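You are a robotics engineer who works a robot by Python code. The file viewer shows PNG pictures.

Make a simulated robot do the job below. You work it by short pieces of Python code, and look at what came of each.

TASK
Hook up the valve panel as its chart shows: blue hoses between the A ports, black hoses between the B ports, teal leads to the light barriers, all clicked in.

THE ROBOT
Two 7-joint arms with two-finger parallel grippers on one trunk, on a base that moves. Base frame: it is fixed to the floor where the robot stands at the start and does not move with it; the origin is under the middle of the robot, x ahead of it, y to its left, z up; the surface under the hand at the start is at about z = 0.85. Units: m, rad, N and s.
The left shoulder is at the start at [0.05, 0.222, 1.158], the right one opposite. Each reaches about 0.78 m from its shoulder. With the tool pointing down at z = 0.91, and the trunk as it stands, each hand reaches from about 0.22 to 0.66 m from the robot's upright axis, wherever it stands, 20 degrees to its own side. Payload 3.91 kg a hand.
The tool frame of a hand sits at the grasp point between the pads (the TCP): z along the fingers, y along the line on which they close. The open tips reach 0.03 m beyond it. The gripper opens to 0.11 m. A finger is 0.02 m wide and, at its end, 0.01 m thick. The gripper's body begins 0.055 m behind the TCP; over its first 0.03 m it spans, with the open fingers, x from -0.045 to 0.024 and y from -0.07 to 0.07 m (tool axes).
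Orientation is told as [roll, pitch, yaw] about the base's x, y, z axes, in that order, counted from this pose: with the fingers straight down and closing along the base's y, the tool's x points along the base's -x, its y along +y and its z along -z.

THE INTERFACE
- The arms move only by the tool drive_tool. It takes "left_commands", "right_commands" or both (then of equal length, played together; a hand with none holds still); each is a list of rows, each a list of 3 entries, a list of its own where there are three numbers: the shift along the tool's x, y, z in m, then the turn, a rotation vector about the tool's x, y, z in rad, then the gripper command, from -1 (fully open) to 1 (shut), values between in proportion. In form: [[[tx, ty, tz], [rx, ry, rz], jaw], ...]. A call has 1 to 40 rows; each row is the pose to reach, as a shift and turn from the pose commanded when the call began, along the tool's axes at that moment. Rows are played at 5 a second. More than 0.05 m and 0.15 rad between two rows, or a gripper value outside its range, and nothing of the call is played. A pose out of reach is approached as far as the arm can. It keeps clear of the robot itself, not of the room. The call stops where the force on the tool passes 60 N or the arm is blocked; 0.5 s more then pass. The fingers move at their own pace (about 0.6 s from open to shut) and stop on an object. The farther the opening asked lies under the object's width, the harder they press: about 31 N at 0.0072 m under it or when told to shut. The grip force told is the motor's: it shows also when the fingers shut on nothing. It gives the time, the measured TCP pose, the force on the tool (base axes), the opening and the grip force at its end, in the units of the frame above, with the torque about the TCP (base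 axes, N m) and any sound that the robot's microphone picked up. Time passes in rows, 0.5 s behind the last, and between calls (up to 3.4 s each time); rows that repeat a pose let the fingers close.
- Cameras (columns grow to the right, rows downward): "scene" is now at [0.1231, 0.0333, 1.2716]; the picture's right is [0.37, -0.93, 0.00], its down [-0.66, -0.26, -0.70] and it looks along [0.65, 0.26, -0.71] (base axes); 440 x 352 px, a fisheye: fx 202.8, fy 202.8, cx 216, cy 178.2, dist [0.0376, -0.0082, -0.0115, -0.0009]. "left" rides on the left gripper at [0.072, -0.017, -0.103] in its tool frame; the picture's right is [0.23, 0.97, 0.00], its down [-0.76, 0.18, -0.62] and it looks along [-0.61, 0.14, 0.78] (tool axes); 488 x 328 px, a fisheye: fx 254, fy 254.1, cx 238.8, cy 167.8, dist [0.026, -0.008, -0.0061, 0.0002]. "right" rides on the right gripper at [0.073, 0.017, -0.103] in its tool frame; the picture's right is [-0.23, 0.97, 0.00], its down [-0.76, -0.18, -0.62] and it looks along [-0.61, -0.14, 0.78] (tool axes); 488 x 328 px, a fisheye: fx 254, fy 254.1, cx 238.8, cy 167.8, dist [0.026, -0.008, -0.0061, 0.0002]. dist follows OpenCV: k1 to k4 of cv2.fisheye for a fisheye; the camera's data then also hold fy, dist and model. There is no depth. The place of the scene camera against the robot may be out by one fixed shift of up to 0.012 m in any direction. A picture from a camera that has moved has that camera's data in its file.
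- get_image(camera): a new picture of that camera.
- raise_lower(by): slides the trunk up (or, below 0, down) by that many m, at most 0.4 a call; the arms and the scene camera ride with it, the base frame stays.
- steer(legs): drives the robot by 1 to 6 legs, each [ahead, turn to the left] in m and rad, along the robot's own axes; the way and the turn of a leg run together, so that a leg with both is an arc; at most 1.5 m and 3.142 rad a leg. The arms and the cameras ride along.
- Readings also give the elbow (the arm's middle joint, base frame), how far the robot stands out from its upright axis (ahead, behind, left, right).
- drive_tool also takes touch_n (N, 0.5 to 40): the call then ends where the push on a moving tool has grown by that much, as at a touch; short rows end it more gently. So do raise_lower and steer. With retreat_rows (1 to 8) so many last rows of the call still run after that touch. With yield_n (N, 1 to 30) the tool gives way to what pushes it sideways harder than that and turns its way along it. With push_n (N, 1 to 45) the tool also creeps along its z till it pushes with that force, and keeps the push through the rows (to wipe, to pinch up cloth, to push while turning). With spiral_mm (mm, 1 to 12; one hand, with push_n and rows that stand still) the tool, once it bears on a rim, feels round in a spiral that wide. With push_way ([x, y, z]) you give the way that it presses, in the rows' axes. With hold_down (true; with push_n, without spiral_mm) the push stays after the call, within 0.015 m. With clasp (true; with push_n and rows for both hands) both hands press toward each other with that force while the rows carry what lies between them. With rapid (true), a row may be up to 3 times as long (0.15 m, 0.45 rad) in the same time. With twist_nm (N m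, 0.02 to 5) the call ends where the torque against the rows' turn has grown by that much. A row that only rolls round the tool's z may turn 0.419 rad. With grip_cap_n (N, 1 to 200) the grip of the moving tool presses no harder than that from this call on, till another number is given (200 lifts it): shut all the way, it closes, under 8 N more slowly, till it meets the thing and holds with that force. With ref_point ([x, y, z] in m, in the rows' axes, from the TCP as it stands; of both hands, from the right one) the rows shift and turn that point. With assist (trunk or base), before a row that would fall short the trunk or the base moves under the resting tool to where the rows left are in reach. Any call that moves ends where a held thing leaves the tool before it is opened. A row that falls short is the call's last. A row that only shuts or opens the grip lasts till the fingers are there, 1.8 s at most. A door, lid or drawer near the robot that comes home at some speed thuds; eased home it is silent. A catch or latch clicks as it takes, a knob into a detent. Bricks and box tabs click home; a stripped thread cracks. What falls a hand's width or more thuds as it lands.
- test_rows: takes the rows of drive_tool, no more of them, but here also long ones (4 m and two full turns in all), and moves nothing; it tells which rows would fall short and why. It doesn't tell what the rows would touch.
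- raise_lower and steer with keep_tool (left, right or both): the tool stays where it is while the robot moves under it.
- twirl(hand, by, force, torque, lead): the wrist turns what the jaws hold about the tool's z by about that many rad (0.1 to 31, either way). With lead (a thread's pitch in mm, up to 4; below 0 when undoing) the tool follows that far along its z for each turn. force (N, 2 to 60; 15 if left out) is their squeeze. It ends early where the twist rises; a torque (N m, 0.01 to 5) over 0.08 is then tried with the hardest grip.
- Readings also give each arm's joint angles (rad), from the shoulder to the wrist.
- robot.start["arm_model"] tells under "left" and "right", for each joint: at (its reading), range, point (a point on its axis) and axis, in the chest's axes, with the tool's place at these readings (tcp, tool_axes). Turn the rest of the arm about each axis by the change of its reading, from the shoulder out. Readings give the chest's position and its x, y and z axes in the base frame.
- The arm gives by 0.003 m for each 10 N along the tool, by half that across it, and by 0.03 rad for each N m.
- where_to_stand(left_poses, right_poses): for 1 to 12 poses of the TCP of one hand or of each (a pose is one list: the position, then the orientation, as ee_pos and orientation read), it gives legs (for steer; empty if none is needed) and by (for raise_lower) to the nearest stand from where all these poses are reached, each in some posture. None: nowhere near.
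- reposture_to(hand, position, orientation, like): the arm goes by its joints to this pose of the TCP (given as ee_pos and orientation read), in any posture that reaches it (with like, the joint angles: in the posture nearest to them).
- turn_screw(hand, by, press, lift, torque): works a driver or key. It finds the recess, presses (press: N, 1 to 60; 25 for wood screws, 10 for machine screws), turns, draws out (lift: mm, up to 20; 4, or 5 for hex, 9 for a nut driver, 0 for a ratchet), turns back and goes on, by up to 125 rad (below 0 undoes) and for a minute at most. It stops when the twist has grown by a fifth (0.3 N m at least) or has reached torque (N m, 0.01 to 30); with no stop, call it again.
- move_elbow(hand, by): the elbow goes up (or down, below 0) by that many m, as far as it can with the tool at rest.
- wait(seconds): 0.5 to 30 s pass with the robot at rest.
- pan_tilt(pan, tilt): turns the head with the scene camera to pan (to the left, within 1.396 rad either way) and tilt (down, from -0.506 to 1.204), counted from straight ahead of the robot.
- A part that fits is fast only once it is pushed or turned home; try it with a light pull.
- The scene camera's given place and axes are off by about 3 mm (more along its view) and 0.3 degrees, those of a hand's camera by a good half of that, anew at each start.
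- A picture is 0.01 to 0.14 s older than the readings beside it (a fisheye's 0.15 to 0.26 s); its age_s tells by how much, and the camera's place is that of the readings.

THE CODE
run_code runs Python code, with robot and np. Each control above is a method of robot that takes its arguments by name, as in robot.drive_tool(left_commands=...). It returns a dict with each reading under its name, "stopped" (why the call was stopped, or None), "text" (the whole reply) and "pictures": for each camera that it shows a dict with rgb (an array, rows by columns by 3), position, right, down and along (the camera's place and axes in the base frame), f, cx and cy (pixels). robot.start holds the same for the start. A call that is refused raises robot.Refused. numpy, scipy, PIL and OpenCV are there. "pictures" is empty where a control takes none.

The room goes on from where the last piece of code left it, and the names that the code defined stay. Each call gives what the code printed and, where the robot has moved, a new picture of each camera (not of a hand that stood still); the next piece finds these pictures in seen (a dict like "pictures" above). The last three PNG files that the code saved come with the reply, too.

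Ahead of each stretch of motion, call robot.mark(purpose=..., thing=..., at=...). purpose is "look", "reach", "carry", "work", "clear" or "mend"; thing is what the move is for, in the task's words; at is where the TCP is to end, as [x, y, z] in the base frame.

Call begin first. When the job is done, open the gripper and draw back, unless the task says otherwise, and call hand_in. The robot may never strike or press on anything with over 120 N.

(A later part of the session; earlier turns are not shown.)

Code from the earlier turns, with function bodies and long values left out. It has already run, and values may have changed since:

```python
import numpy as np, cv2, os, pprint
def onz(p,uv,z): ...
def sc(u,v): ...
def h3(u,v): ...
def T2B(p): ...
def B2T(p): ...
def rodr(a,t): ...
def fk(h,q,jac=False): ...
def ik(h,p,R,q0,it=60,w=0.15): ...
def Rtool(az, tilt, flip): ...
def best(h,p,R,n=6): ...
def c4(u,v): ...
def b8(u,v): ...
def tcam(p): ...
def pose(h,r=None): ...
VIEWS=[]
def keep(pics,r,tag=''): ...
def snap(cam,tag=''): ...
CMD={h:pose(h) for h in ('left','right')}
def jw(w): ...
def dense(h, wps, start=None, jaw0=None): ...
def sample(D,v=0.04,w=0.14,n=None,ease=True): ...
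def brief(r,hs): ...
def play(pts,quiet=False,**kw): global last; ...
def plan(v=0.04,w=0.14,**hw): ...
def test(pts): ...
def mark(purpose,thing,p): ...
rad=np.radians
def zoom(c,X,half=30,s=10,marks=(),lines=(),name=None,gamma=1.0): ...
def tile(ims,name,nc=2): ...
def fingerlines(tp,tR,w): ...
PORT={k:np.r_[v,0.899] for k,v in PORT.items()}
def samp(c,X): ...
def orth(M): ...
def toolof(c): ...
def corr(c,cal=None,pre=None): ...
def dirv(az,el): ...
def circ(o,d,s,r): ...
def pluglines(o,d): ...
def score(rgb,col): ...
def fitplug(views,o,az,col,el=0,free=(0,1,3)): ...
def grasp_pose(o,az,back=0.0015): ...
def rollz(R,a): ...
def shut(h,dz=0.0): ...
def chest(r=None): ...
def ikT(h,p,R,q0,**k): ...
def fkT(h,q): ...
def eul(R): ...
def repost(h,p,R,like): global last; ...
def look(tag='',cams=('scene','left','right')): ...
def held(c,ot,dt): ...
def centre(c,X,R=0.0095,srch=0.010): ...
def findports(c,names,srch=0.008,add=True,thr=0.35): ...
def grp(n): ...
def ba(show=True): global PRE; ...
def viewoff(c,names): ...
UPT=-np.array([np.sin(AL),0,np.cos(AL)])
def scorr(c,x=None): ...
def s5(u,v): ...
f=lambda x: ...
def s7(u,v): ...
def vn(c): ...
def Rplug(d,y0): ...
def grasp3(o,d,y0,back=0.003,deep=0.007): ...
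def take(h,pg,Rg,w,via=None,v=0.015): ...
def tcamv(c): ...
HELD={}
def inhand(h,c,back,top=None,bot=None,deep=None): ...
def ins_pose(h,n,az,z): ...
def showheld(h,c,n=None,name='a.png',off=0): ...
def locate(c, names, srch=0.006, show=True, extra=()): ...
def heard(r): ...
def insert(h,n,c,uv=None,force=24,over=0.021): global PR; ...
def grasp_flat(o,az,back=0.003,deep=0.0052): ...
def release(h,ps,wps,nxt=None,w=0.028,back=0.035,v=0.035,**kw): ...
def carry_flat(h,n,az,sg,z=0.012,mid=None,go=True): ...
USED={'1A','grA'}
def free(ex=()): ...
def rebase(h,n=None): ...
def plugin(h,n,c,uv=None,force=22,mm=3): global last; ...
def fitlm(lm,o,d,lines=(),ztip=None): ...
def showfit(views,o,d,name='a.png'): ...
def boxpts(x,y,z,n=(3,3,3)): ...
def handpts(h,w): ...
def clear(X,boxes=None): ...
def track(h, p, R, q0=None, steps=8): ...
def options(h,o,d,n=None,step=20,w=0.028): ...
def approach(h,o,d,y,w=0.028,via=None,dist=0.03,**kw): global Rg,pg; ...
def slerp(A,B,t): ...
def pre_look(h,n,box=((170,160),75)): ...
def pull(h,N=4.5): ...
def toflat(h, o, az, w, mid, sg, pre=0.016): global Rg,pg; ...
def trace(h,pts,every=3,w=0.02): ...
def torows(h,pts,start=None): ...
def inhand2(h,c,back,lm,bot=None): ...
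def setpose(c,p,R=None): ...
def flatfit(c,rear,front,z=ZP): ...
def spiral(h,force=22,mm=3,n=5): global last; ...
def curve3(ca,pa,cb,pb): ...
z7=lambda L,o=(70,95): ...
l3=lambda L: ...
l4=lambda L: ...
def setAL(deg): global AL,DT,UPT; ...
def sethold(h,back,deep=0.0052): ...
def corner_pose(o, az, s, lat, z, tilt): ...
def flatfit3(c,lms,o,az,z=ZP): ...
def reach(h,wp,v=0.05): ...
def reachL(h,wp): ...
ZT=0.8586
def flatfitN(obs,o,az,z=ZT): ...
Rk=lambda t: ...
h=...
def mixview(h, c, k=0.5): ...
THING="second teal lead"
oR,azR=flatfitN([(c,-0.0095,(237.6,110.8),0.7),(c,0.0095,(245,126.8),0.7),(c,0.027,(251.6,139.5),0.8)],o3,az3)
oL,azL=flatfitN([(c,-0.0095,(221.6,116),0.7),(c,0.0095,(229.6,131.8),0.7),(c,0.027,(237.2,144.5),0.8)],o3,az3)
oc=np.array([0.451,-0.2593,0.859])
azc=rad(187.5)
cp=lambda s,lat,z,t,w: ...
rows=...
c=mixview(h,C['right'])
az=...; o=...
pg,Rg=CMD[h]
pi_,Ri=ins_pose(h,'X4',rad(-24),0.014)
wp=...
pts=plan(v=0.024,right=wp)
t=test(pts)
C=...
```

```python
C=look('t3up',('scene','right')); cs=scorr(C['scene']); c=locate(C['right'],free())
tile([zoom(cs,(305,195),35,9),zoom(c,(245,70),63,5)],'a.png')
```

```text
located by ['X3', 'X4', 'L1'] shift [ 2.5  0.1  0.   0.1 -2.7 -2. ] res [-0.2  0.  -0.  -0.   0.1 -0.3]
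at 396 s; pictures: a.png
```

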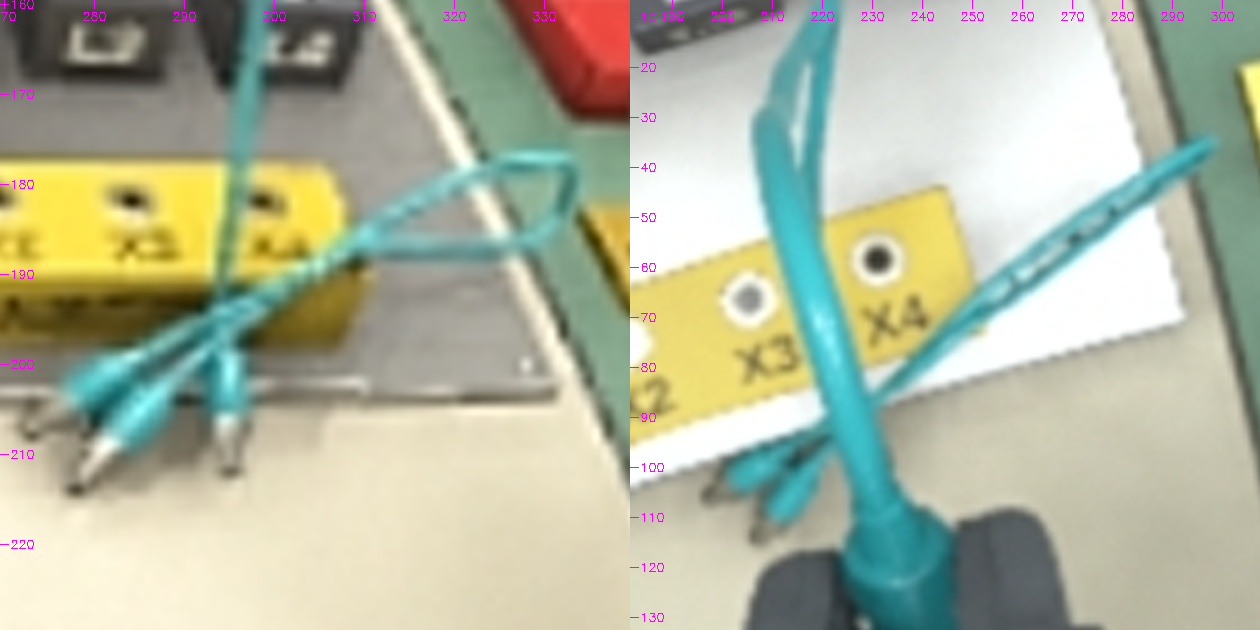

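```python
p,R=CMD[h]
pts=plan(v=0.018,right=[(np.array([0.61,-0.195,1.295]),slerp(Rg,Ri,0.55),1)]); t=test(pts)
if 'every row' in t['text']:
    r=play(pts)
    C=look('t3up2',('scene','right')); cs=scorr(C['scene']); c=locate(C['right'],free())
    tile([zoom(cs,(300,185),45,7),zoom(c,PORT['X4'],63,5)],'a.png')
```

```text
7 rows: every row is in reach
right p [ 0.6144 -0.1938  1.2924] dp [ 4.4  1.2 -2.6] dR [ 0.001  0.004 -0.   ] F [ 0.2  0.4 -0.5] w 0.0123 g 30.7 q [ 2.42  0.46 -1.8   1.3  -1.31  1.78  0.86]
t 398.2 chest [ 0.1269 -0.0167  1.1486] stopped None ["right joints allow a turn about the tool's z of: [2.269, -3.84]"]
located by ['X4', 'L1', 'L2', 'L4'] shift [ 1.  -0.3  0.8 -1.  -5.7  0.4] res [ 0.1  0.1 -0.1  0.1 -0.1 -0.1  0.  -0.4]
at 399 s; pictures: scene, right, a.png
```

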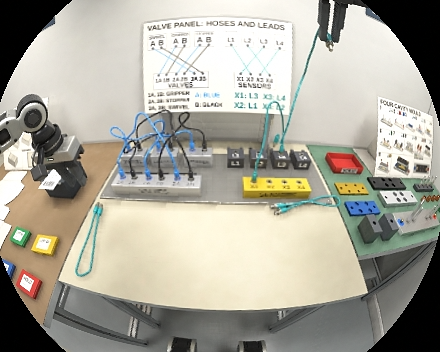

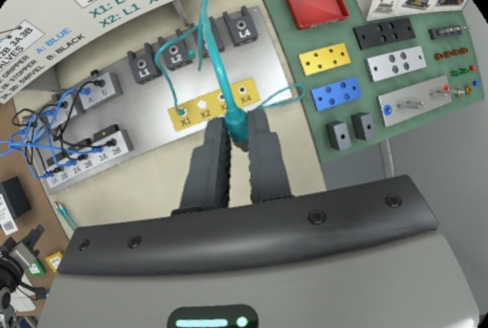

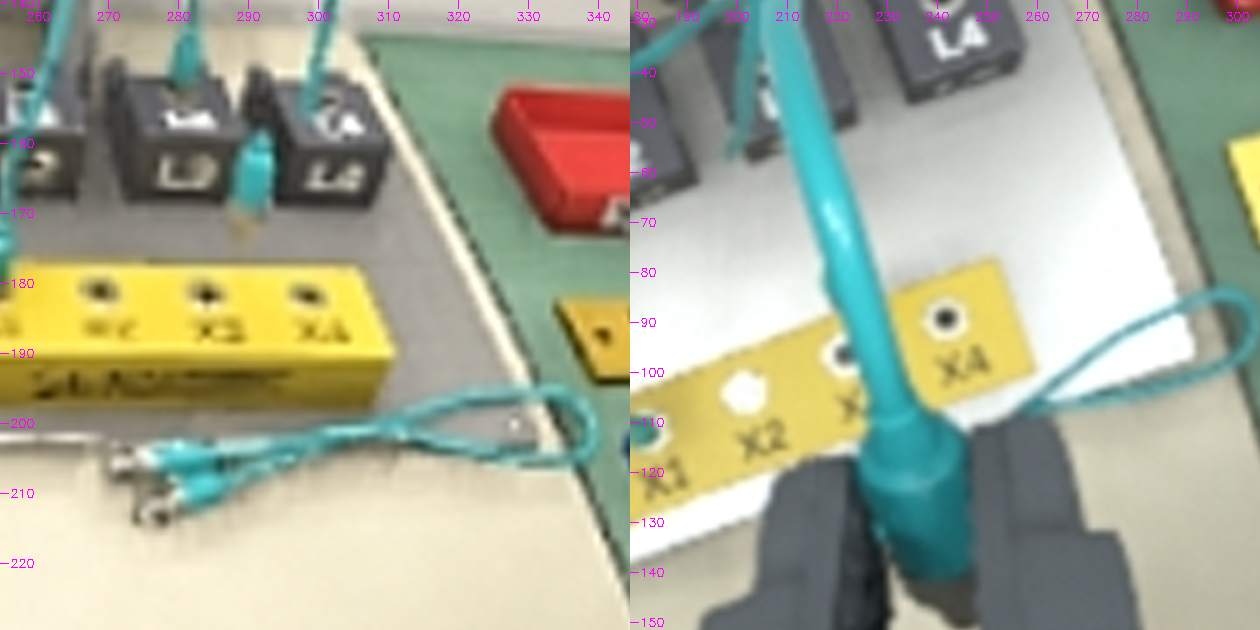

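```python
p,R=CMD[h]
wp=[(np.array([0.54,-0.115,1.28]),slerp(R,Ri,0.15),1),(np.array([0.525,-0.125,1.17]),slerp(R,Ri,0.4),1),(np.array([0.555,-0.185,1.03]),slerp(R,Ri,0.8),1),(pi_-0.04*Ri[:,2]+[0,0,0.02],slerp(R,Ri,0.98),1),(pi_,Ri,1)]
print(reachL(h,wp+[(pi_-[0,0,0.025],Ri,1)]))
pts=plan(v=0.021,right=wp); t=test(pts); trace(h,pts[h],4)
if 'every row' in t['text']:
    mark("carry",THING+" to X4",pi_); r=play(pts); c=pre_look(h,'X4')
```

```text
every row is in reach
26 rows: every row is in reach
1 [ 0.602 -0.184  1.295] [ 2.44  0.46 -1.79  1.36 -1.29  1.78  0.91] 0.000 elbow [ 0.35 -0.36  1.36]
5 [ 0.549 -0.121  1.286] [ 2.51  0.39 -1.74  1.56 -1.24  1.75  1.2 ] 0.000 elbow [ 0.34 -0.34  1.38]
9 [ 0.527 -0.12   1.211] [ 2.5   0.45 -1.8   1.95 -1.38  1.6   1.55] 0.000 elbow [ 0.34 -0.35  1.37]
13 [ 0.528 -0.136  1.13 ] [ 2.42  0.46 -1.94  2.22 -1.66  1.51  1.89] 0.000 elbow [ 0.36 -0.36  1.35]
17 [ 0.545 -0.171  1.057] [ 2.28  0.46 -2.16  2.35 -2.06  1.52  2.18] 0.000 elbow [ 0.39 -0.36  1.32]
21 [ 0.59  -0.203  0.997] [ 2.08  0.45 -2.35  2.25 -2.44  1.54  2.34] 0.000 elbow [ 0.42 -0.36  1.27]
25 [ 0.642 -0.225  0.946] [ 1.9   0.45 -2.43  2.02 -2.64  1.46  2.36] 0.000 elbow [ 0.44 -0.36  1.22]
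26 [ 0.646 -0.227  0.941] [ 1.89  0.45 -2.42  2.   -2.66  1.46  2.36] 0.000 elbow [ 0.44 -0.36  1.22]
right p [ 0.6481 -0.2249  0.9385] dp [ 2.   1.6 -2.8] dR [0.001 0.004 0.001] F [ 0.2  1.  -1.2] w 0.0123 g 30.9 q [ 1.86  0.46 -2.4   1.99 -2.67  1.45  2.33]
t 409.1 chest [ 0.1269 -0.0168  1.1494] stopped None ["right joints allow a turn about the tool's z of: [0.873, -5.411]"]
located by ['L1', 'L2', 'L4'] shift [ 1.5 -1.3  2.8 -1.1 -1.4 -0.1] res [-0.   0.1  0.2 -0.1 -0.1 -0.2]
at 409 s; pictures: scene, right, a.png
```

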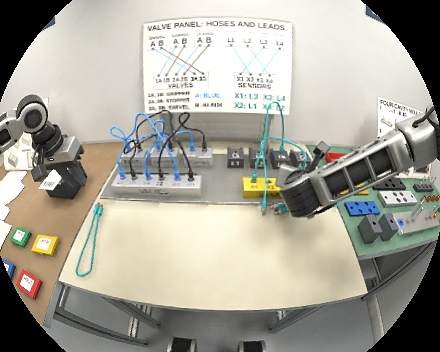

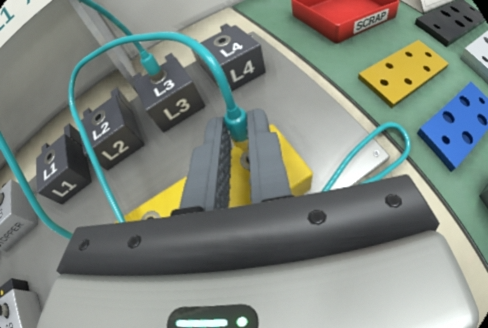

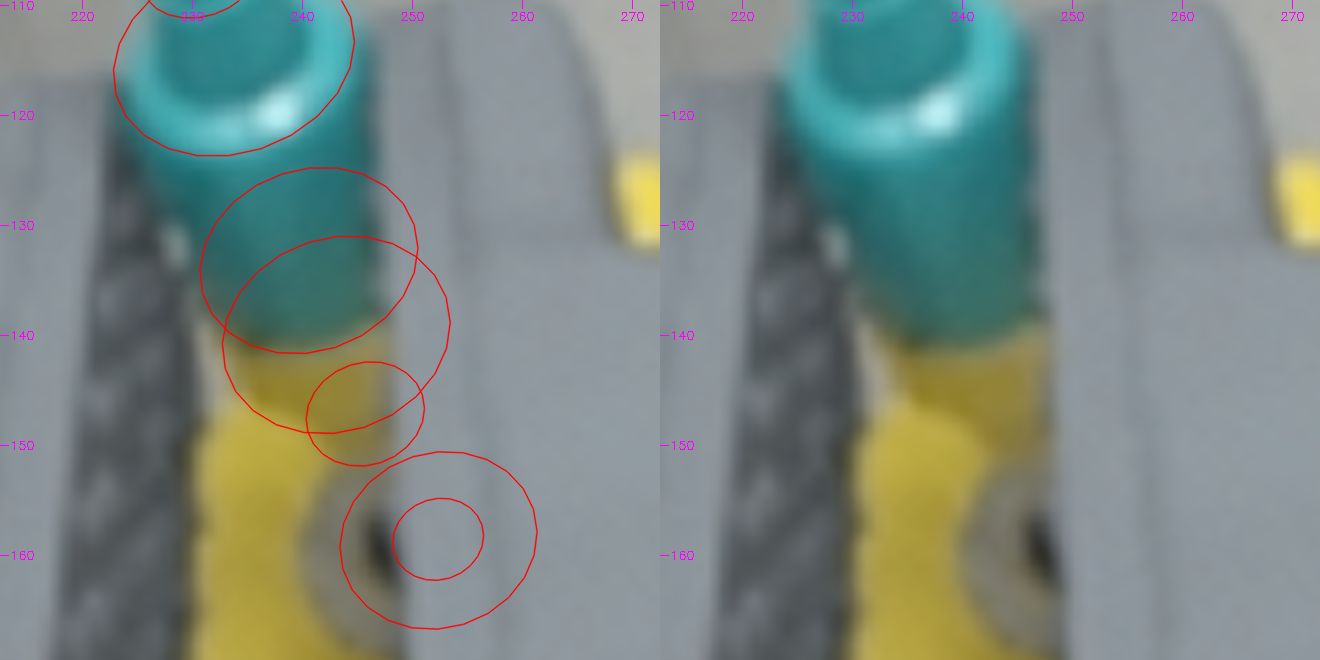

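```python
r,c2=plugin(h,'X4',c,uv=(251.3,158.6)); print(heard(r))
if 'snap' in r['text'] or 'click' in r['text']:
    Fz,ps=pull(h)
C=look('x4in',('scene',)); zoom(C['scene'],(275,175),70,7,name='a.png');
```

```text
correction [ -2.9  -0.6 -13. ] turn [-0.002 -0.002 -0.   ]
right p [ 0.6437 -0.2253  0.9148] dp [ -2.7   0.9 -14.5] dR [-0.018 -0.035 -0.006] F [-2.6 -0.3  1.7] w 0.0122 g 31.0 q [ 1.78  0.43 -2.41  1.95 -2.74  1.52  2.39]
t 413.6 chest [ 0.1259 -0.0181  1.1483] stopped stopped in row 5 (right hand): it sank and bears again, or is held from two sides; the commanded pose is now the measured one ["right joints allow a turn about the tool's z of: [0.698, -5.411]", 'the right tool went since the first touch: [-0.0014, 0.0007, -0.0087]', 'heard: snap', 'stopped in row 5 (right hand): it sank and bears again, or is held from two sides; the commanded pose is now the measured one']
tip rel. port [-0.1 -0.7 -8. ]
['heard: snap']
pull [-3.2  0.3 -4.3] []
at 415 s; pictures: scene, right, a.png
```

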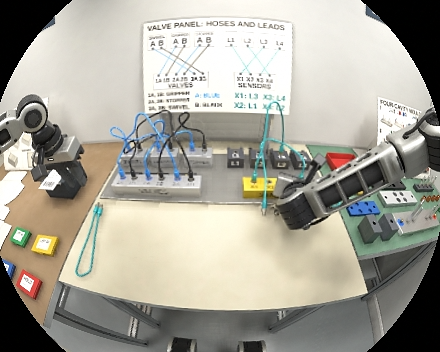

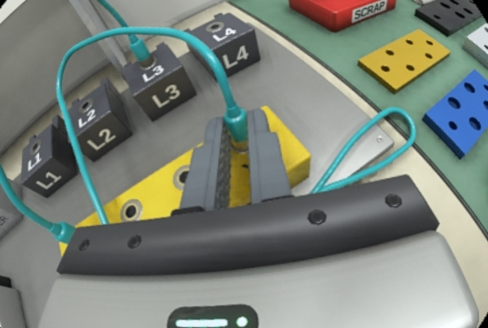

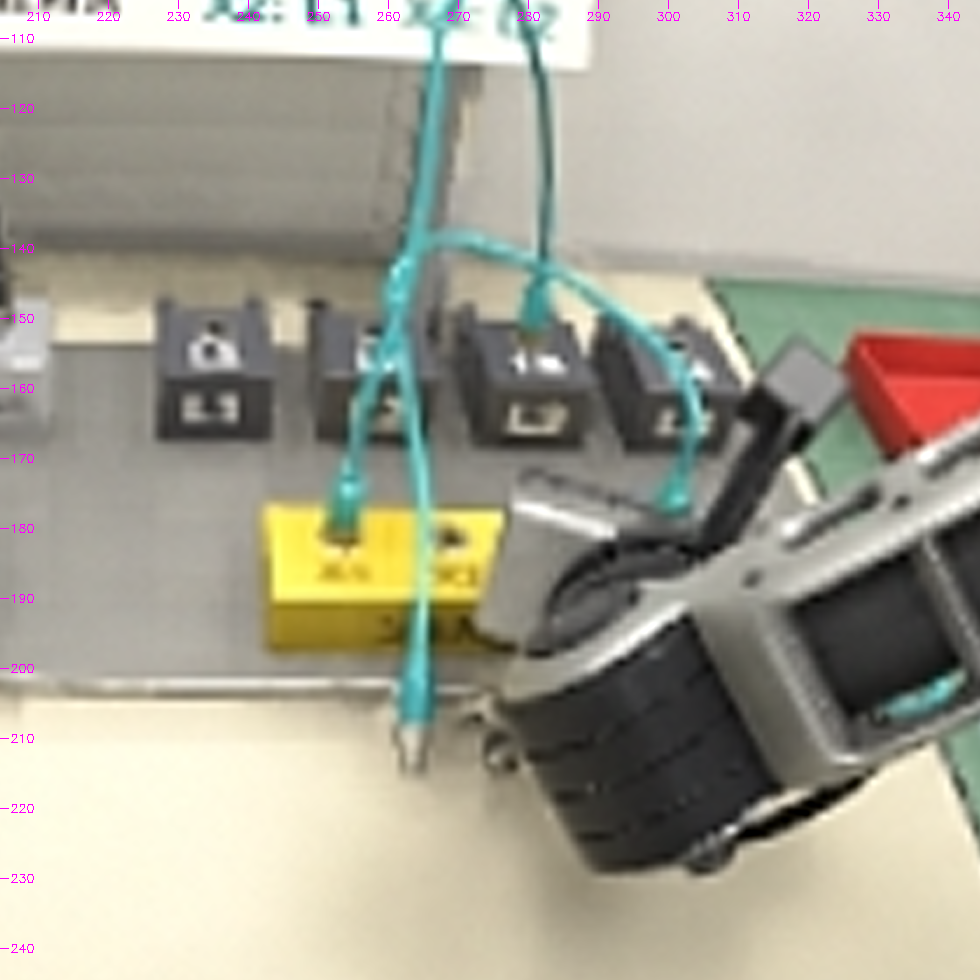

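```python
USED.add('X4')
r=release(h,ps,[(np.array([0.55,-0.165,1.0]),Rtool(rad(8),rad(36),1),jw(0.024))],(THING+", second plug",np.array([0.595,-0.13,0.87])),w=0.028)
C=look('free_t3',('right','scene'))
c=locate(C['right'],free()); cs=scorr(C['scene'])
X=np.array([0.597,-0.132,0.868])
tile([zoom(c,X,22,14),zoom(cs,X,14,22)],'a.png')
```

```text
released, F [ 0.1 -0.4  0.2] []
right p [ 0.5524 -0.1626  0.9995] dp [ 2.4  2.4 -0.5] dR [ 0.005  0.001 -0.001] F [-0.3 -0.   1. ] w 0.0233 g 0.1 q [ 2.13  0.77 -2.17  2.3  -2.07  1.05  1.54]
t 418.4 chest [ 0.1255 -0.0176  1.1491] stopped None ["right joints allow a turn about the tool's z of: [1.571, -4.712]"]
located by ['X2', 'X3'] shift [ 2.3 -0.8  0.7 -0.5 -1.3 -0.4] res [-0.  -0.1  0.1 -0.1]
at 418 s; pictures: scene, right, a.png
```

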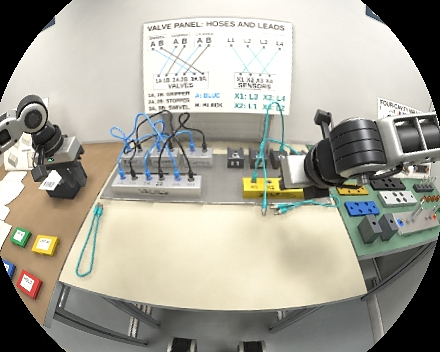

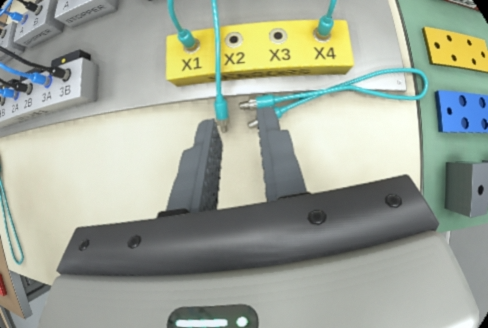

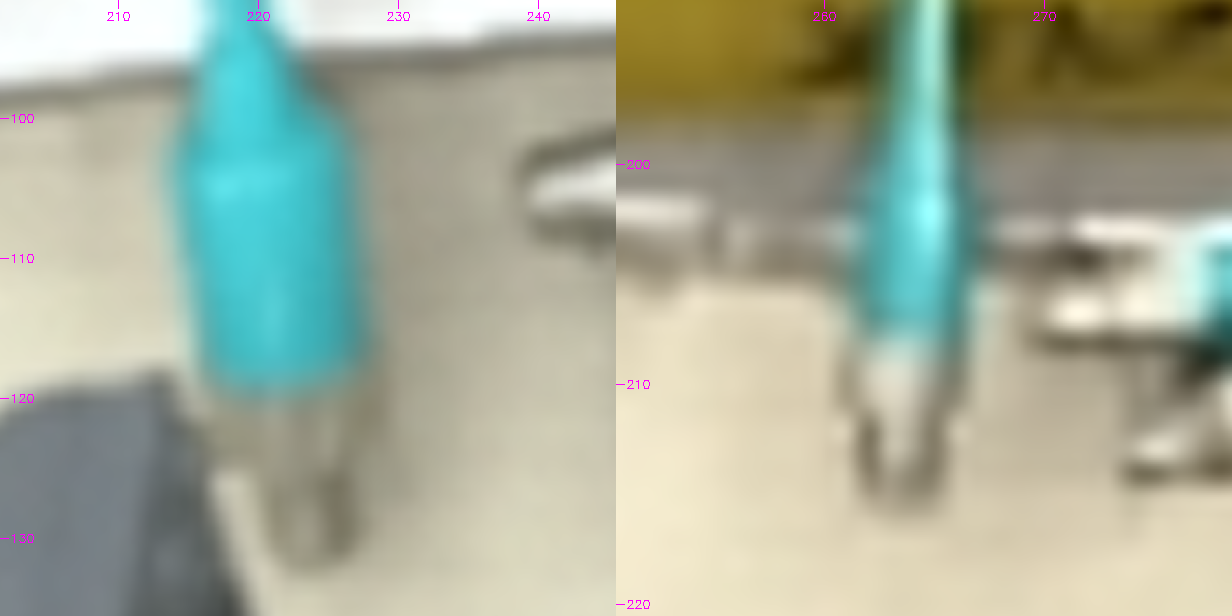

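```python
lm=[(c,-0.0095,(220,101.5),0.8),(c,0.0095,(221.7,117),0.6),(c,0.027,(223.6,130.3),0.7),(cs,-0.0095,(264.2,200.6),0.8),(cs,0.0095,(263.8,208),0.7),(cs,0.027,(263.5,215.2),0.7)]
o,d=fitlm(lm,X,np.array([-0.8,0.05,-0.6]),lines=[(c,(218.5,90),1.5),(cs,(264.6,194),1.0)],ztip=0.8548)
tile([zoom(c,o,22,14,lines=pluglines(o,d)),zoom(cs,o,14,22,lines=pluglines(o,d))],'a.png')
setAL(45); op=options(h,o,d,step=10,w=0.022)
print('T4 pins',onz(c,np.array([239.,105]),ZT),onz(c,np.array([248.,126]),ZT))
```

```text
o [ 0.6016 -0.1298  0.8722] d [-0.753  0.058 -0.655] tip [ 0.5812 -0.1283  0.8545] res [-0.2 -0.2  0.2  0.1 -0.   0.2  0.2  0.2  0.   0.1 -0.2 -0.6 -0.1  0.2 -0.2] sd [0.0006 0.0004 0.0014 0.0452 0.0351]
-40 z [-0.18  0.53 -0.83] y [ 0.42 -0.72 -0.55] clear 0.002 turn 0.92 ik 0.000 margin 0.74 [ 1.5  0.7 -1.8  1.4 -0.9  1.1 -0. ]
-30 z [-0.13  0.43 -0.89] y [ 0.33 -0.83 -0.45] clear 0.004 turn 0.82 ik 0.000 margin 0.70 [ 1.6  0.7 -1.9  1.5 -1.1  1.1  0.3]
-20 z [-0.1   0.33 -0.94] y [ 0.23 -0.91 -0.34] clear 0.007 turn 0.75 ik 0.000 margin 0.67 [ 1.6  0.6 -1.9  1.5 -1.2  1.1  0.5]
-10 z [-0.07  0.21 -0.97] y [ 0.11 -0.97 -0.22] clear 0.009 turn 0.71 ik 0.000 margin 0.64 [ 1.7  0.6 -1.9  1.5 -1.3  1.2  0.7]
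0 z [-0.07  0.09 -0.99] y [-0.   -1.   -0.09] clear 0.012 turn 0.71 ik 0.000 margin 0.62 [ 1.7  0.5 -1.9  1.5 -1.3  1.2  0.9]
10 z [-0.07 -0.03 -1.  ] y [-0.11 -0.99  0.04] clear 0.013 turn 0.75 ik 0.000 margin 0.60 [ 1.7  0.4 -2.   1.5 -1.4  1.3  1.1]
20 z [-0.1  -0.16 -0.98] y [-0.23 -0.96  0.17] clear 0.010 turn 0.82 ik 0.000 margin 0.57 [ 1.7  0.3 -2.   1.4 -1.4  1.4  1.3]
30 z [-0.13 -0.27 -0.95] y [-0.33 -0.9   0.3 ] clear 0.007 turn 0.92 ik 0.000 margin 0.50 [ 1.7  0.2 -2.   1.3 -1.4  1.5  1.4]
40 z [-0.18 -0.38 -0.91] y [-0.42 -0.81  0.41] clear 0.005 turn 1.04 ik 0.000 margin 0.39 [ 1.7  0.1 -2.   1.2 -1.3  1.6  1.5]
50 z [-0.23 -0.47 -0.85] y [-0.5  -0.69  0.52] clear 0.003 turn 1.17 ik 0.000 margin 0.28 [ 1.6  0.  -2.1  1.  -1.3  1.7  1.5]
60 z [-0.3  -0.55 -0.78] y [-0.57 -0.56  0.61] clear -0.002 turn 1.31 ik 0.000 margin 0.16 [ 1.6 -0.1 -2.1  0.8 -1.3  1.8  1.6]
T4 pins [ 0.6074 -0.1471  0.8586] [ 0.5839 -0.1557  0.8586]
at 418 s; pictures: a.png
```

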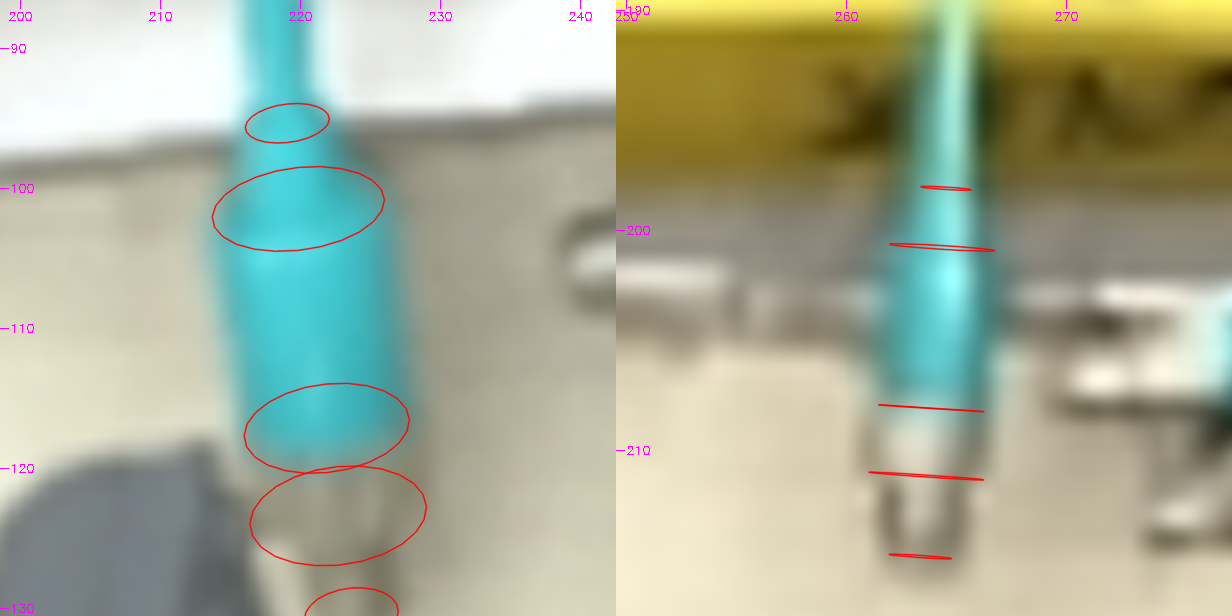

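```python
y=op[0][1][:,1]
c1=approach(h,o,d,y,w=0.023)
```

```text
7 rows: every row is in reach
right p [ 0.5986 -0.135   0.9339] dp [ 1.9  0.5 -1.9] dR [ 0.007  0.01  -0.001] F [-0.  -0.1  0.2] w 0.0233 g 0.1 q [ 1.83  0.48 -2.05  1.54 -1.18  1.21  0.9 ]
t 420.0 chest [ 0.1256 -0.0176  1.1487] stopped None ["right joints allow a turn about the tool's z of: [2.269, -3.84]"]
no ports seen
at 420 s; pictures: scene, right, a.png
```

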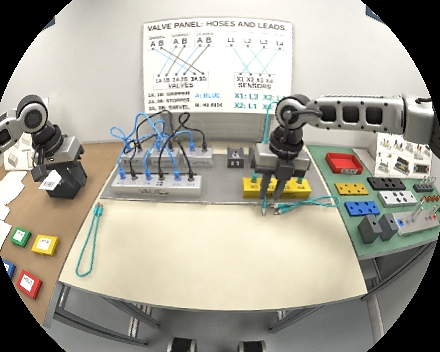

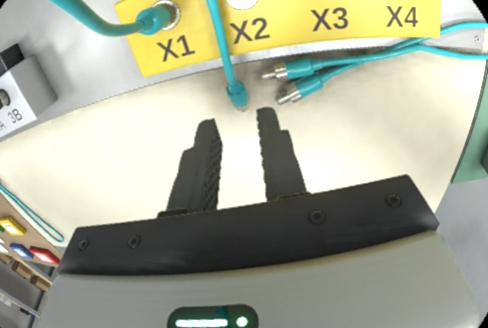

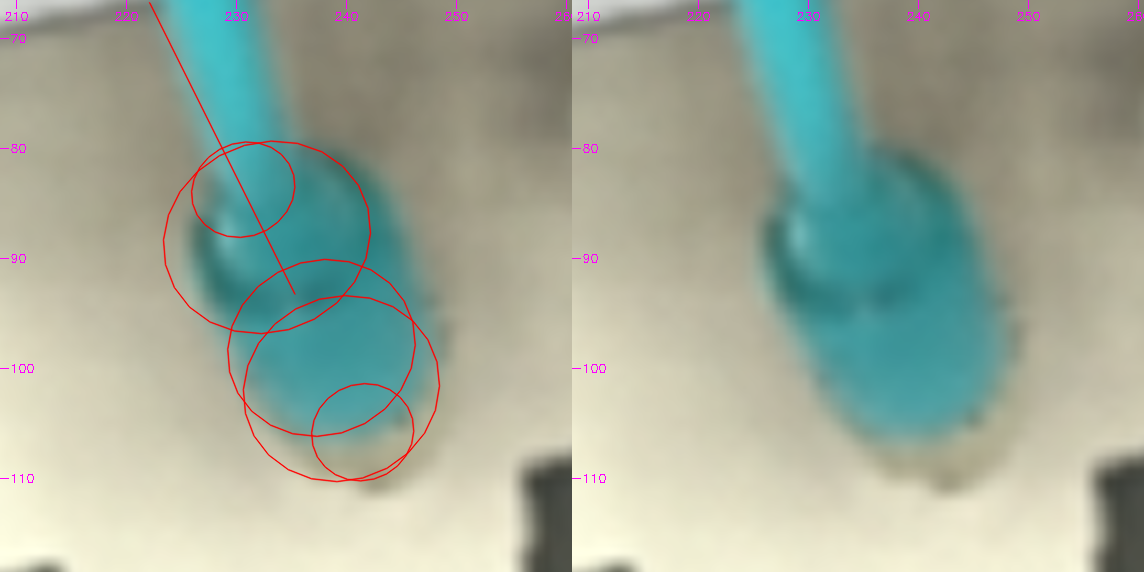

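```python
c1=mixview(h,c1); CMD[h]=(c1['tp'],CMD[h][1])
lm2=[(a_,s_,u_,g_*1.8) for a_,s_,u_,g_ in lm]+[(c1,-0.0095,(235,88.2),0.6),(c1,0.0095,(239.3,98.7),0.6),(c1,0.027,(243,107),0.9)]
o,d=fitlm(lm2,o,d,lines=[(c1,(229.5,72),2)],ztip=0.8548)
pg,Rg=grasp3(o,d,y,deep=0.0060); print('clear',clear(handpts(h,0.023)@Rg.T+pg))
r=take(h,pg,Rg,0.023,via=pg-0.014*Rg[:,2]+0.003*(Rg@UPT))
sethold(h,0.003,0.006)
C=look('held',(h,'scene')); showheld(h,C[h])
```

```text
o [ 0.6012 -0.1311  0.8727] d [-0.763  0.079 -0.642] tip [ 0.5806 -0.129   0.8553] res [ 0.8 -0.1  1.   0.3  0.4  0.5  0.5  0.1  0.4  0.   0.1 -0.3 -0.1 -0.1 -0.2  0.  -0.6 -0.2 -0.5  0.4] sd [0.0004 0.0003 0.0009 0.0208 0.017 ]
clear 0.012112034563328235
right p [ 0.6014 -0.133   0.8993] dp [ 1.5  0.9 -1.3] dR [0.    0.006 0.002] F [ 0.4  0.5 -0.2] w 0.0125 g 30.8 q [ 1.76  0.45 -2.06  1.49 -1.21  1.16  0.9 ]
t 422.0 chest [ 0.1255 -0.0176  1.1487] stopped None ["right joints allow a turn about the tool's z of: [2.269, -3.84]"]
at 422 s; pictures: scene, right, a.png
```

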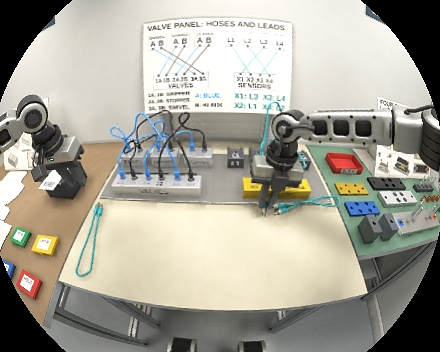

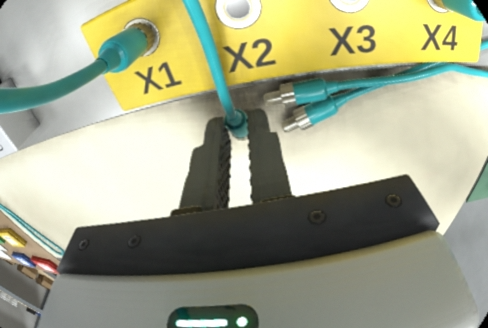

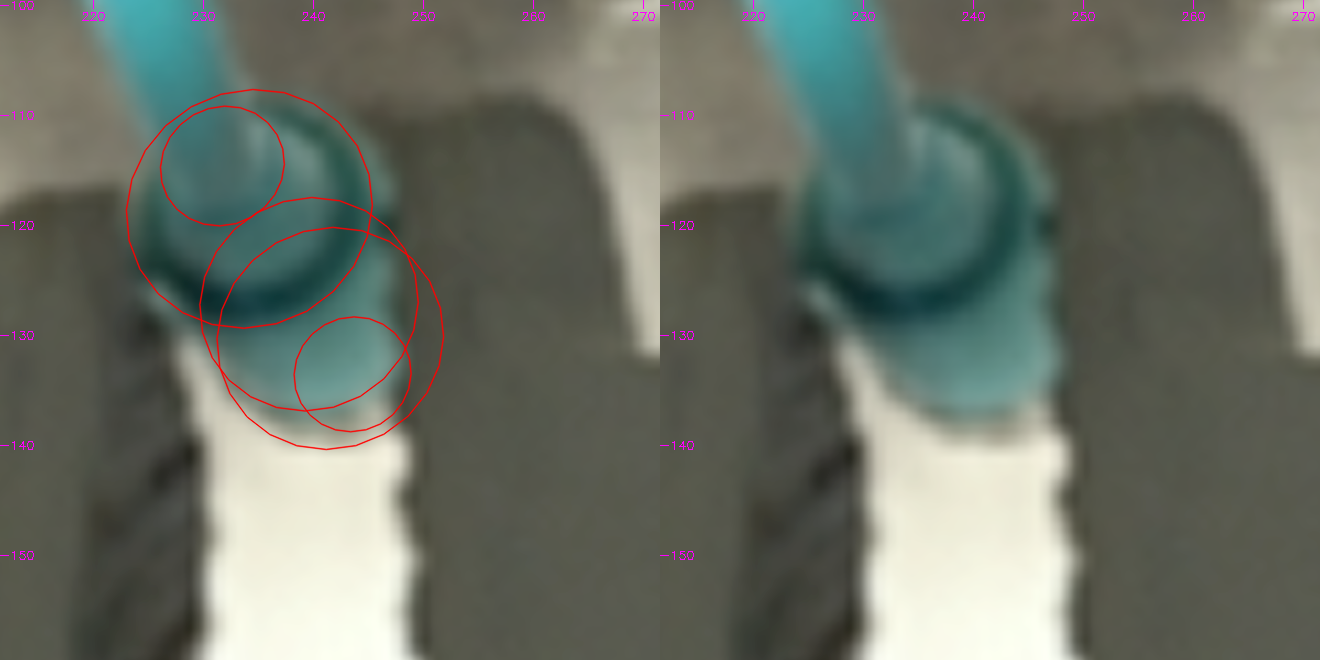

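```python
inhand(h,C[h],0.003,107.8,137.3)
vr=corr([v for v in VIEWS if v['tag']=='t3up2' and v['cam']=='right'][-1]); vs=scorr([v for v in VIEWS if v['tag']=='t3up2' and v['cam']=='scene'][-1])
tile([zoom(vr,(185,60),60,5),zoom(vs,(270,135),50,6)],'a.png')
```

```text
deep 0.0062 tilt -0.013 extent [107.8204 137.2782]
at 422 s; pictures: a.png
```

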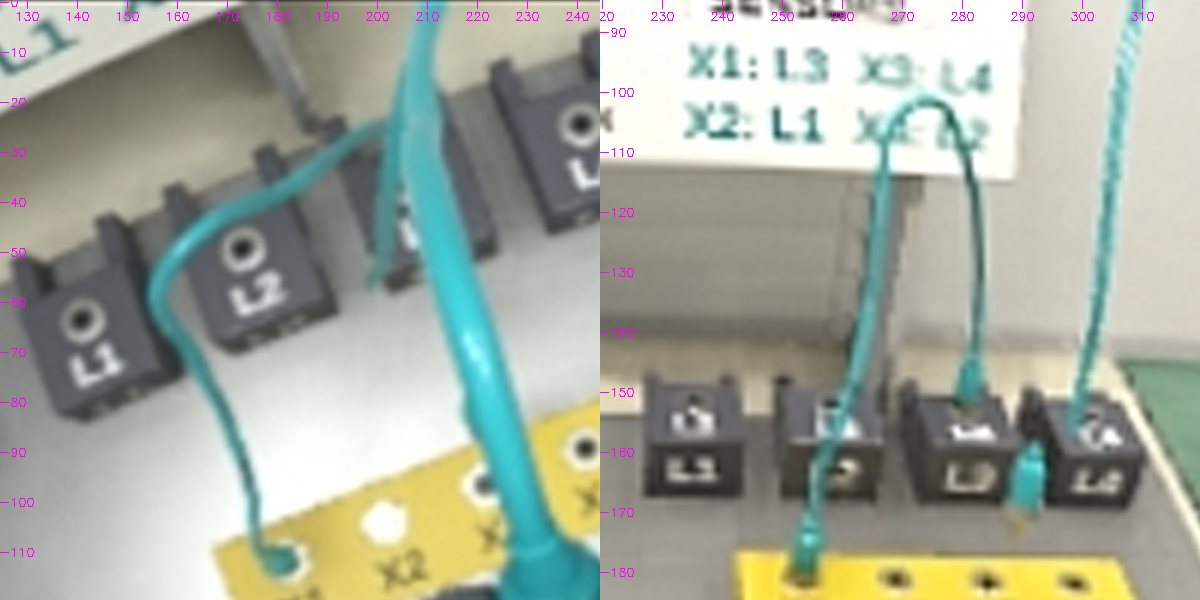

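```python
vr=locate(vr,['X3','X4','L1','L2','L4'])
Ar=curve3(vs,[(256,162),(261,150),(265,130),(267,110)],vr,[(176,108),(174,94),(168,80),(161,68),(156,60),(158,52)])
Ar2=curve3(vs,[(274,101.5),(280,110),(283,125),(282.5,138)],vr,[(158,53),(163,46),(172,41),(184,35),(195,27),(203,24)])
pg,Rg=CMD[h]; pi_,Ri=ins_pose(h,'L2',rad(0),0.014); print(pi_)
```

```text
located by ['X4', 'L1', 'L2', 'L4'] shift [ 1.  -0.3  0.8 -1.  -5.7  0.4] res [ 0.1  0.1 -0.1  0.1 -0.1 -0.1  0.  -0.4]
[ 0.684 -0.108  0.945] err px 0.0 at 19
[ 0.684 -0.116  0.983] err px 0.0 at 28
[ 0.714 -0.126  1.025] err px 0.0 at 135
[ 0.735 -0.129  1.071] err px 0.0 at 240
[ 0.75  -0.148  1.09 ] err px 0.0 at 51
[ 0.762 -0.171  1.063] err px 0.0 at 158
[ 0.789 -0.195  1.006] err px 0.0 at 260
[ 0.809 -0.208  0.95 ] err px 0.4 at 299
[ 0.7776 -0.1332  0.9575]
at 422 s; pictures: none, as the robot has not moved
```

```python
wp=[(pg+[-0.006,-0.005,0.05],slerp(Rg,Ri,0.15),1),(np.array([0.59,-0.165,1.04]),slerp(Rg,Ri,0.7),1),(np.array([0.64,-0.145,1.135]),Ri,1),(np.array([0.73,-0.115,1.145]),Ri,1),(np.array([0.795,-0.125,1.11]),Ri,1),(np.array([0.80,-0.133,1.04]),Ri,1)]
print(reachL(h,wp+[(pi_,Ri,1),(pi_-[0,0,0.025],Ri,1)]))
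pts=plan(v=0.024,right=wp); t=test(pts); trace(h,pts[h],4)
if 'every row' in t['text']:
    mark("carry",THING+" to L2",pi_); r=play(pts)
    C=look('over L2',('right','scene')); zoom(C['scene'],(275,135),70,7,name='a.png')
```

```text
every row is in reach
23 rows: every row is in reach
1 [ 0.598 -0.135  0.915] [ 1.81  0.48 -2.06  1.56 -1.24  1.15  0.94] 0.000 elbow [ 0.44 -0.37  1.2 ]
5 [ 0.591 -0.157  1.004] [ 2.08  0.65 -2.08  1.94 -1.56  1.09  1.25] 0.000 elbow [ 0.39 -0.41  1.26]
9 [ 0.605 -0.159  1.093] [ 2.25  0.68 -2.02  2.05 -1.77  1.15  1.4 ] 0.000 elbow [ 0.36 -0.42  1.29]
13 [ 0.672 -0.131  1.141] [ 2.21  0.53 -1.96  1.78 -1.82  1.14  1.32] 0.000 elbow [ 0.39 -0.38  1.3 ]
17 [ 0.762 -0.118  1.137] [ 2.06  0.35 -1.93  1.34 -1.77  1.05  1.08] 0.000 elbow [ 0.43 -0.33  1.28]
21 [ 0.8   -0.131  1.063] [ 1.89  0.32 -1.97  1.21 -1.87  0.91  1.07] 0.000 elbow [ 0.45 -0.32  1.23]
23 [ 0.8   -0.133  1.04 ] [ 1.85  0.32 -1.98  1.22 -1.92  0.89  1.11] 0.000 elbow [ 0.45 -0.32  1.22]
right p [ 0.8011 -0.1332  1.0391] dp [ 1.1 -0.2 -0.9] dR [0.003 0.003 0.003] F [-1.4 -0.6  0.6] w 0.0125 g 31.2 q [ 1.93  0.29 -2.12  1.21 -1.82  0.81  1.14]
t 427.1 chest [ 0.1253 -0.0173  1.147 ] stopped None ["right joints allow a turn about the tool's z of: [1.92, -4.014]"]
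at 427 s; pictures: scene, right, a.png
```

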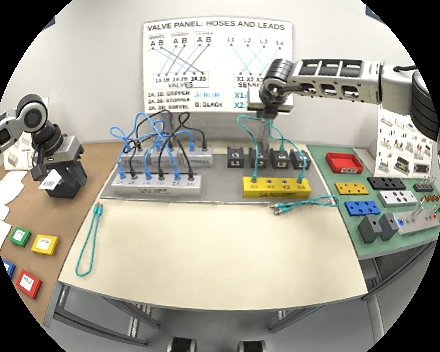

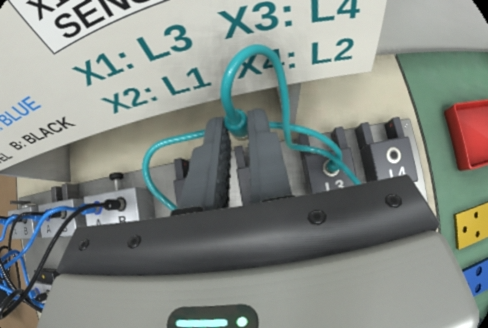

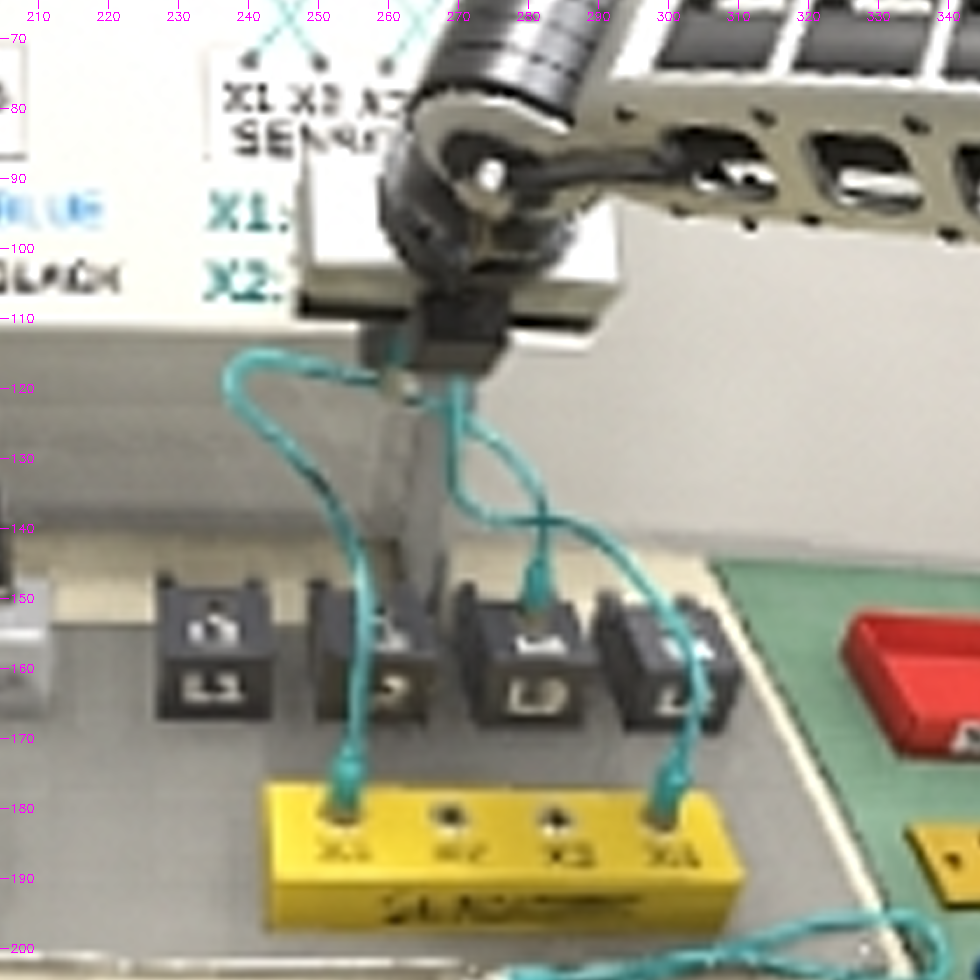

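```python
c=locate(C['right'],free()); cs=scorr(C['scene'])
o_,d_=held(c,*HELD[h])
tile([zoom(c,(240,135),63,5,lines=pluglines(o_,d_)),zoom(cs,(260,120),21,15,lines=pluglines(o_,d_))],'a.png')
S=curve3(cs,[(239,116.5),(246,116.5),(255,118.5)],c,[(146,165),(150,150),(162,140),(180,135),(205,132),(230,130)])
S2=curve3(cs,[(268,123),(274,127),(280,134)],c,[(250,128),(275,127),(300,130),(320,137),(334,147),(338,157)])
print(o_,o_+0.027*d_)
```

```text
located by ['L4'] shift [ 3.1 -0.5  0.3 -0.7 -1.   1.1] res [ 0.  -0.2]
[ 0.814 -0.066  1.014] err px 1.1 at 0
[ 0.831 -0.089  1.008] err px 0.0 at 137
[ 0.83  -0.117  1.003] err px 0.0 at 262
[ 0.827 -0.159  0.991] err px 0.1 at 91
[ 0.822 -0.179  0.981] err px 0.1 at 177
[ 0.812 -0.199  0.962] err px 0.0 at 262
[ 0.826  -0.1332  1.0222] [ 0.826  -0.1331  0.9952]
at 427 s; pictures: a.png
```

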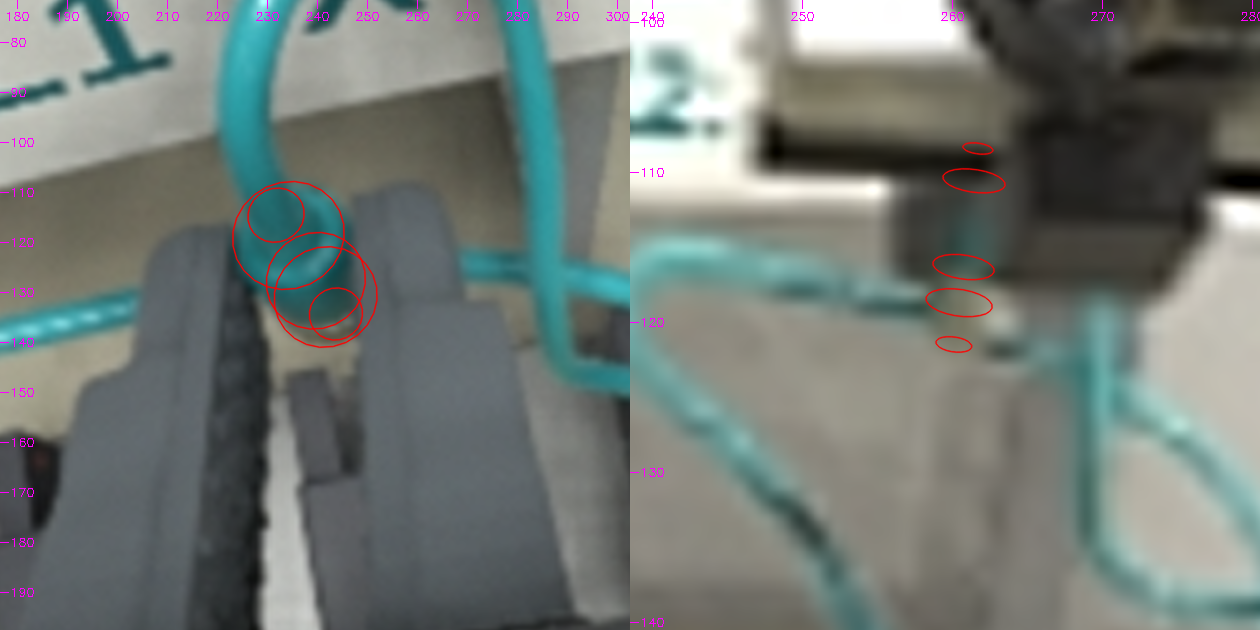

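```python
r=play(plan(v=0.016,right=[(np.array([0.772,-0.134,1.02]),Ri,1),(np.array([0.772,-0.133,0.98]),Ri,1),(pi_,Ri,1)]))
c=pre_look(h,'L2')
```

```text
right p [ 0.778  -0.1324  0.9584] dp [0.4 0.8 0.9] dR [ 0.004  0.004 -0.001] F [0.4 0.7 0.2] w 0.0125 g 31.4 q [ 1.8   0.32 -2.15  1.34 -2.09  0.78  1.39]
t 429.0 chest [ 0.1253 -0.0173  1.147 ] stopped None ["right joints allow a turn about the tool's z of: [2.269, -4.538]"]
located by ['L1', 'L4'] shift [ 1.1  0.9  2.6 -0.3 -0.4  4.1] res [-0.1  0.1  0.  -0.2]
at 429 s; pictures: scene, right, a.png
```

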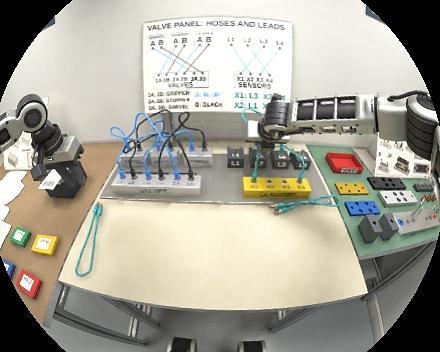

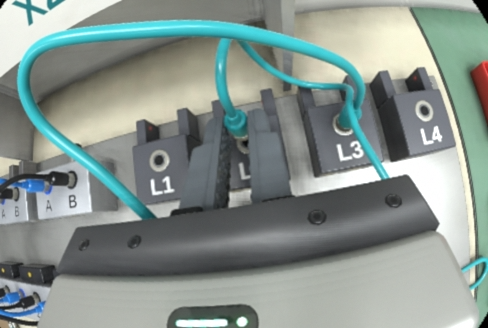

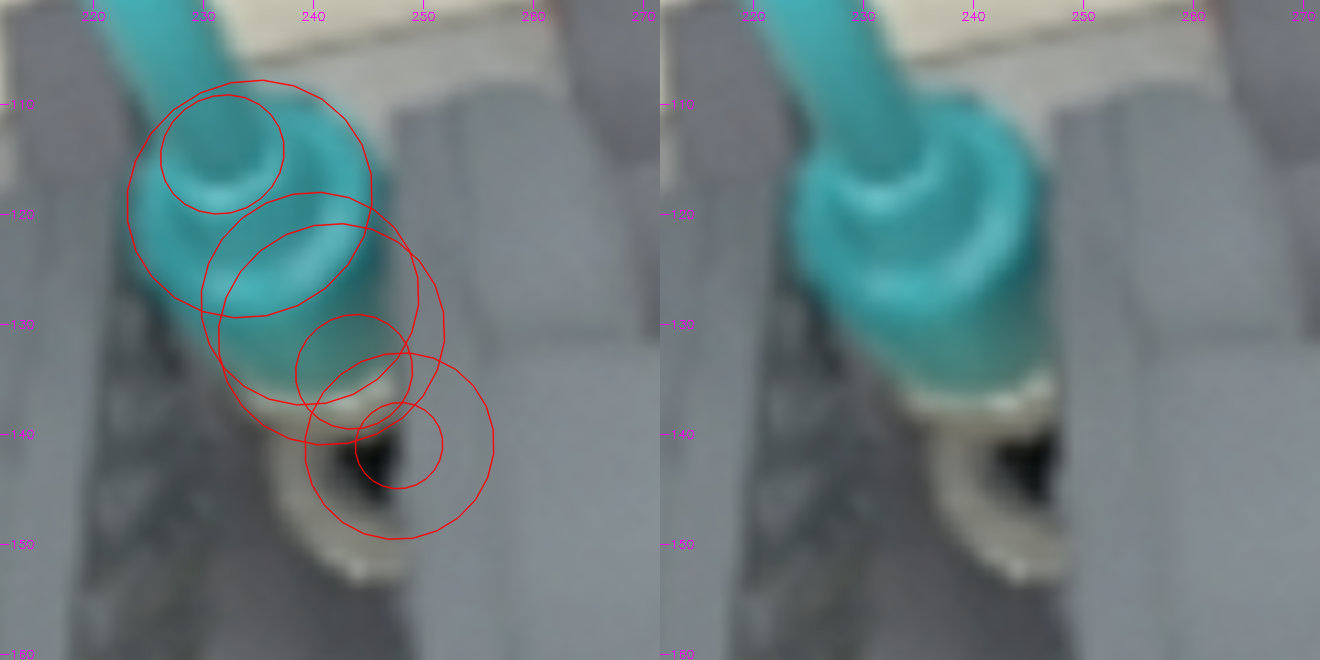

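```python
inhand(h,c,0.003,108.3,137.0)
r,c2=plugin(h,'L2',c,uv=(247.3,141.9)); print(heard(r))
if 'snap' in r['text'] or 'click' in r['text']:
    Fz,ps=pull(h)
C=look('l2in',('scene',)); zoom(C['scene'],(275,150),70,7,name='a.png');
```

```text
deep 0.0063 tilt 0.014 extent [108.2788 137.0227]
correction [ -2.7  -0.3 -16. ] turn [-0.004  0.023  0.   ]
right p [ 0.7761 -0.1325  0.9341] dp [ -1.4   0.6 -12. ] dR [-0.004 -0.02  -0.019] F [-1.4 -0.8  3.4] w 0.0125 g 30.8 q [ 1.74  0.31 -2.15  1.32 -2.15  0.78  1.44]
t 433.0 chest [ 0.1251 -0.0173  1.1463] stopped stopped in row 5 (right hand): it sank and bears again, or is held from two sides; the commanded pose is now the measured one ["right joints allow a turn about the tool's z of: [2.269, -4.538]", 'the right tool went since the first touch: [-0.0011, 0.0006, -0.0079]', 'heard: snap', 'stopped in row 5 (right hand): it sank and bears again, or is held from two sides; the commanded pose is now the measured one']
tip rel. port [-0.1  0.2 -8.5]
['heard: snap']
pull [-1.6  0.8 -7.2] []
at 434 s; pictures: scene, right, a.png
```

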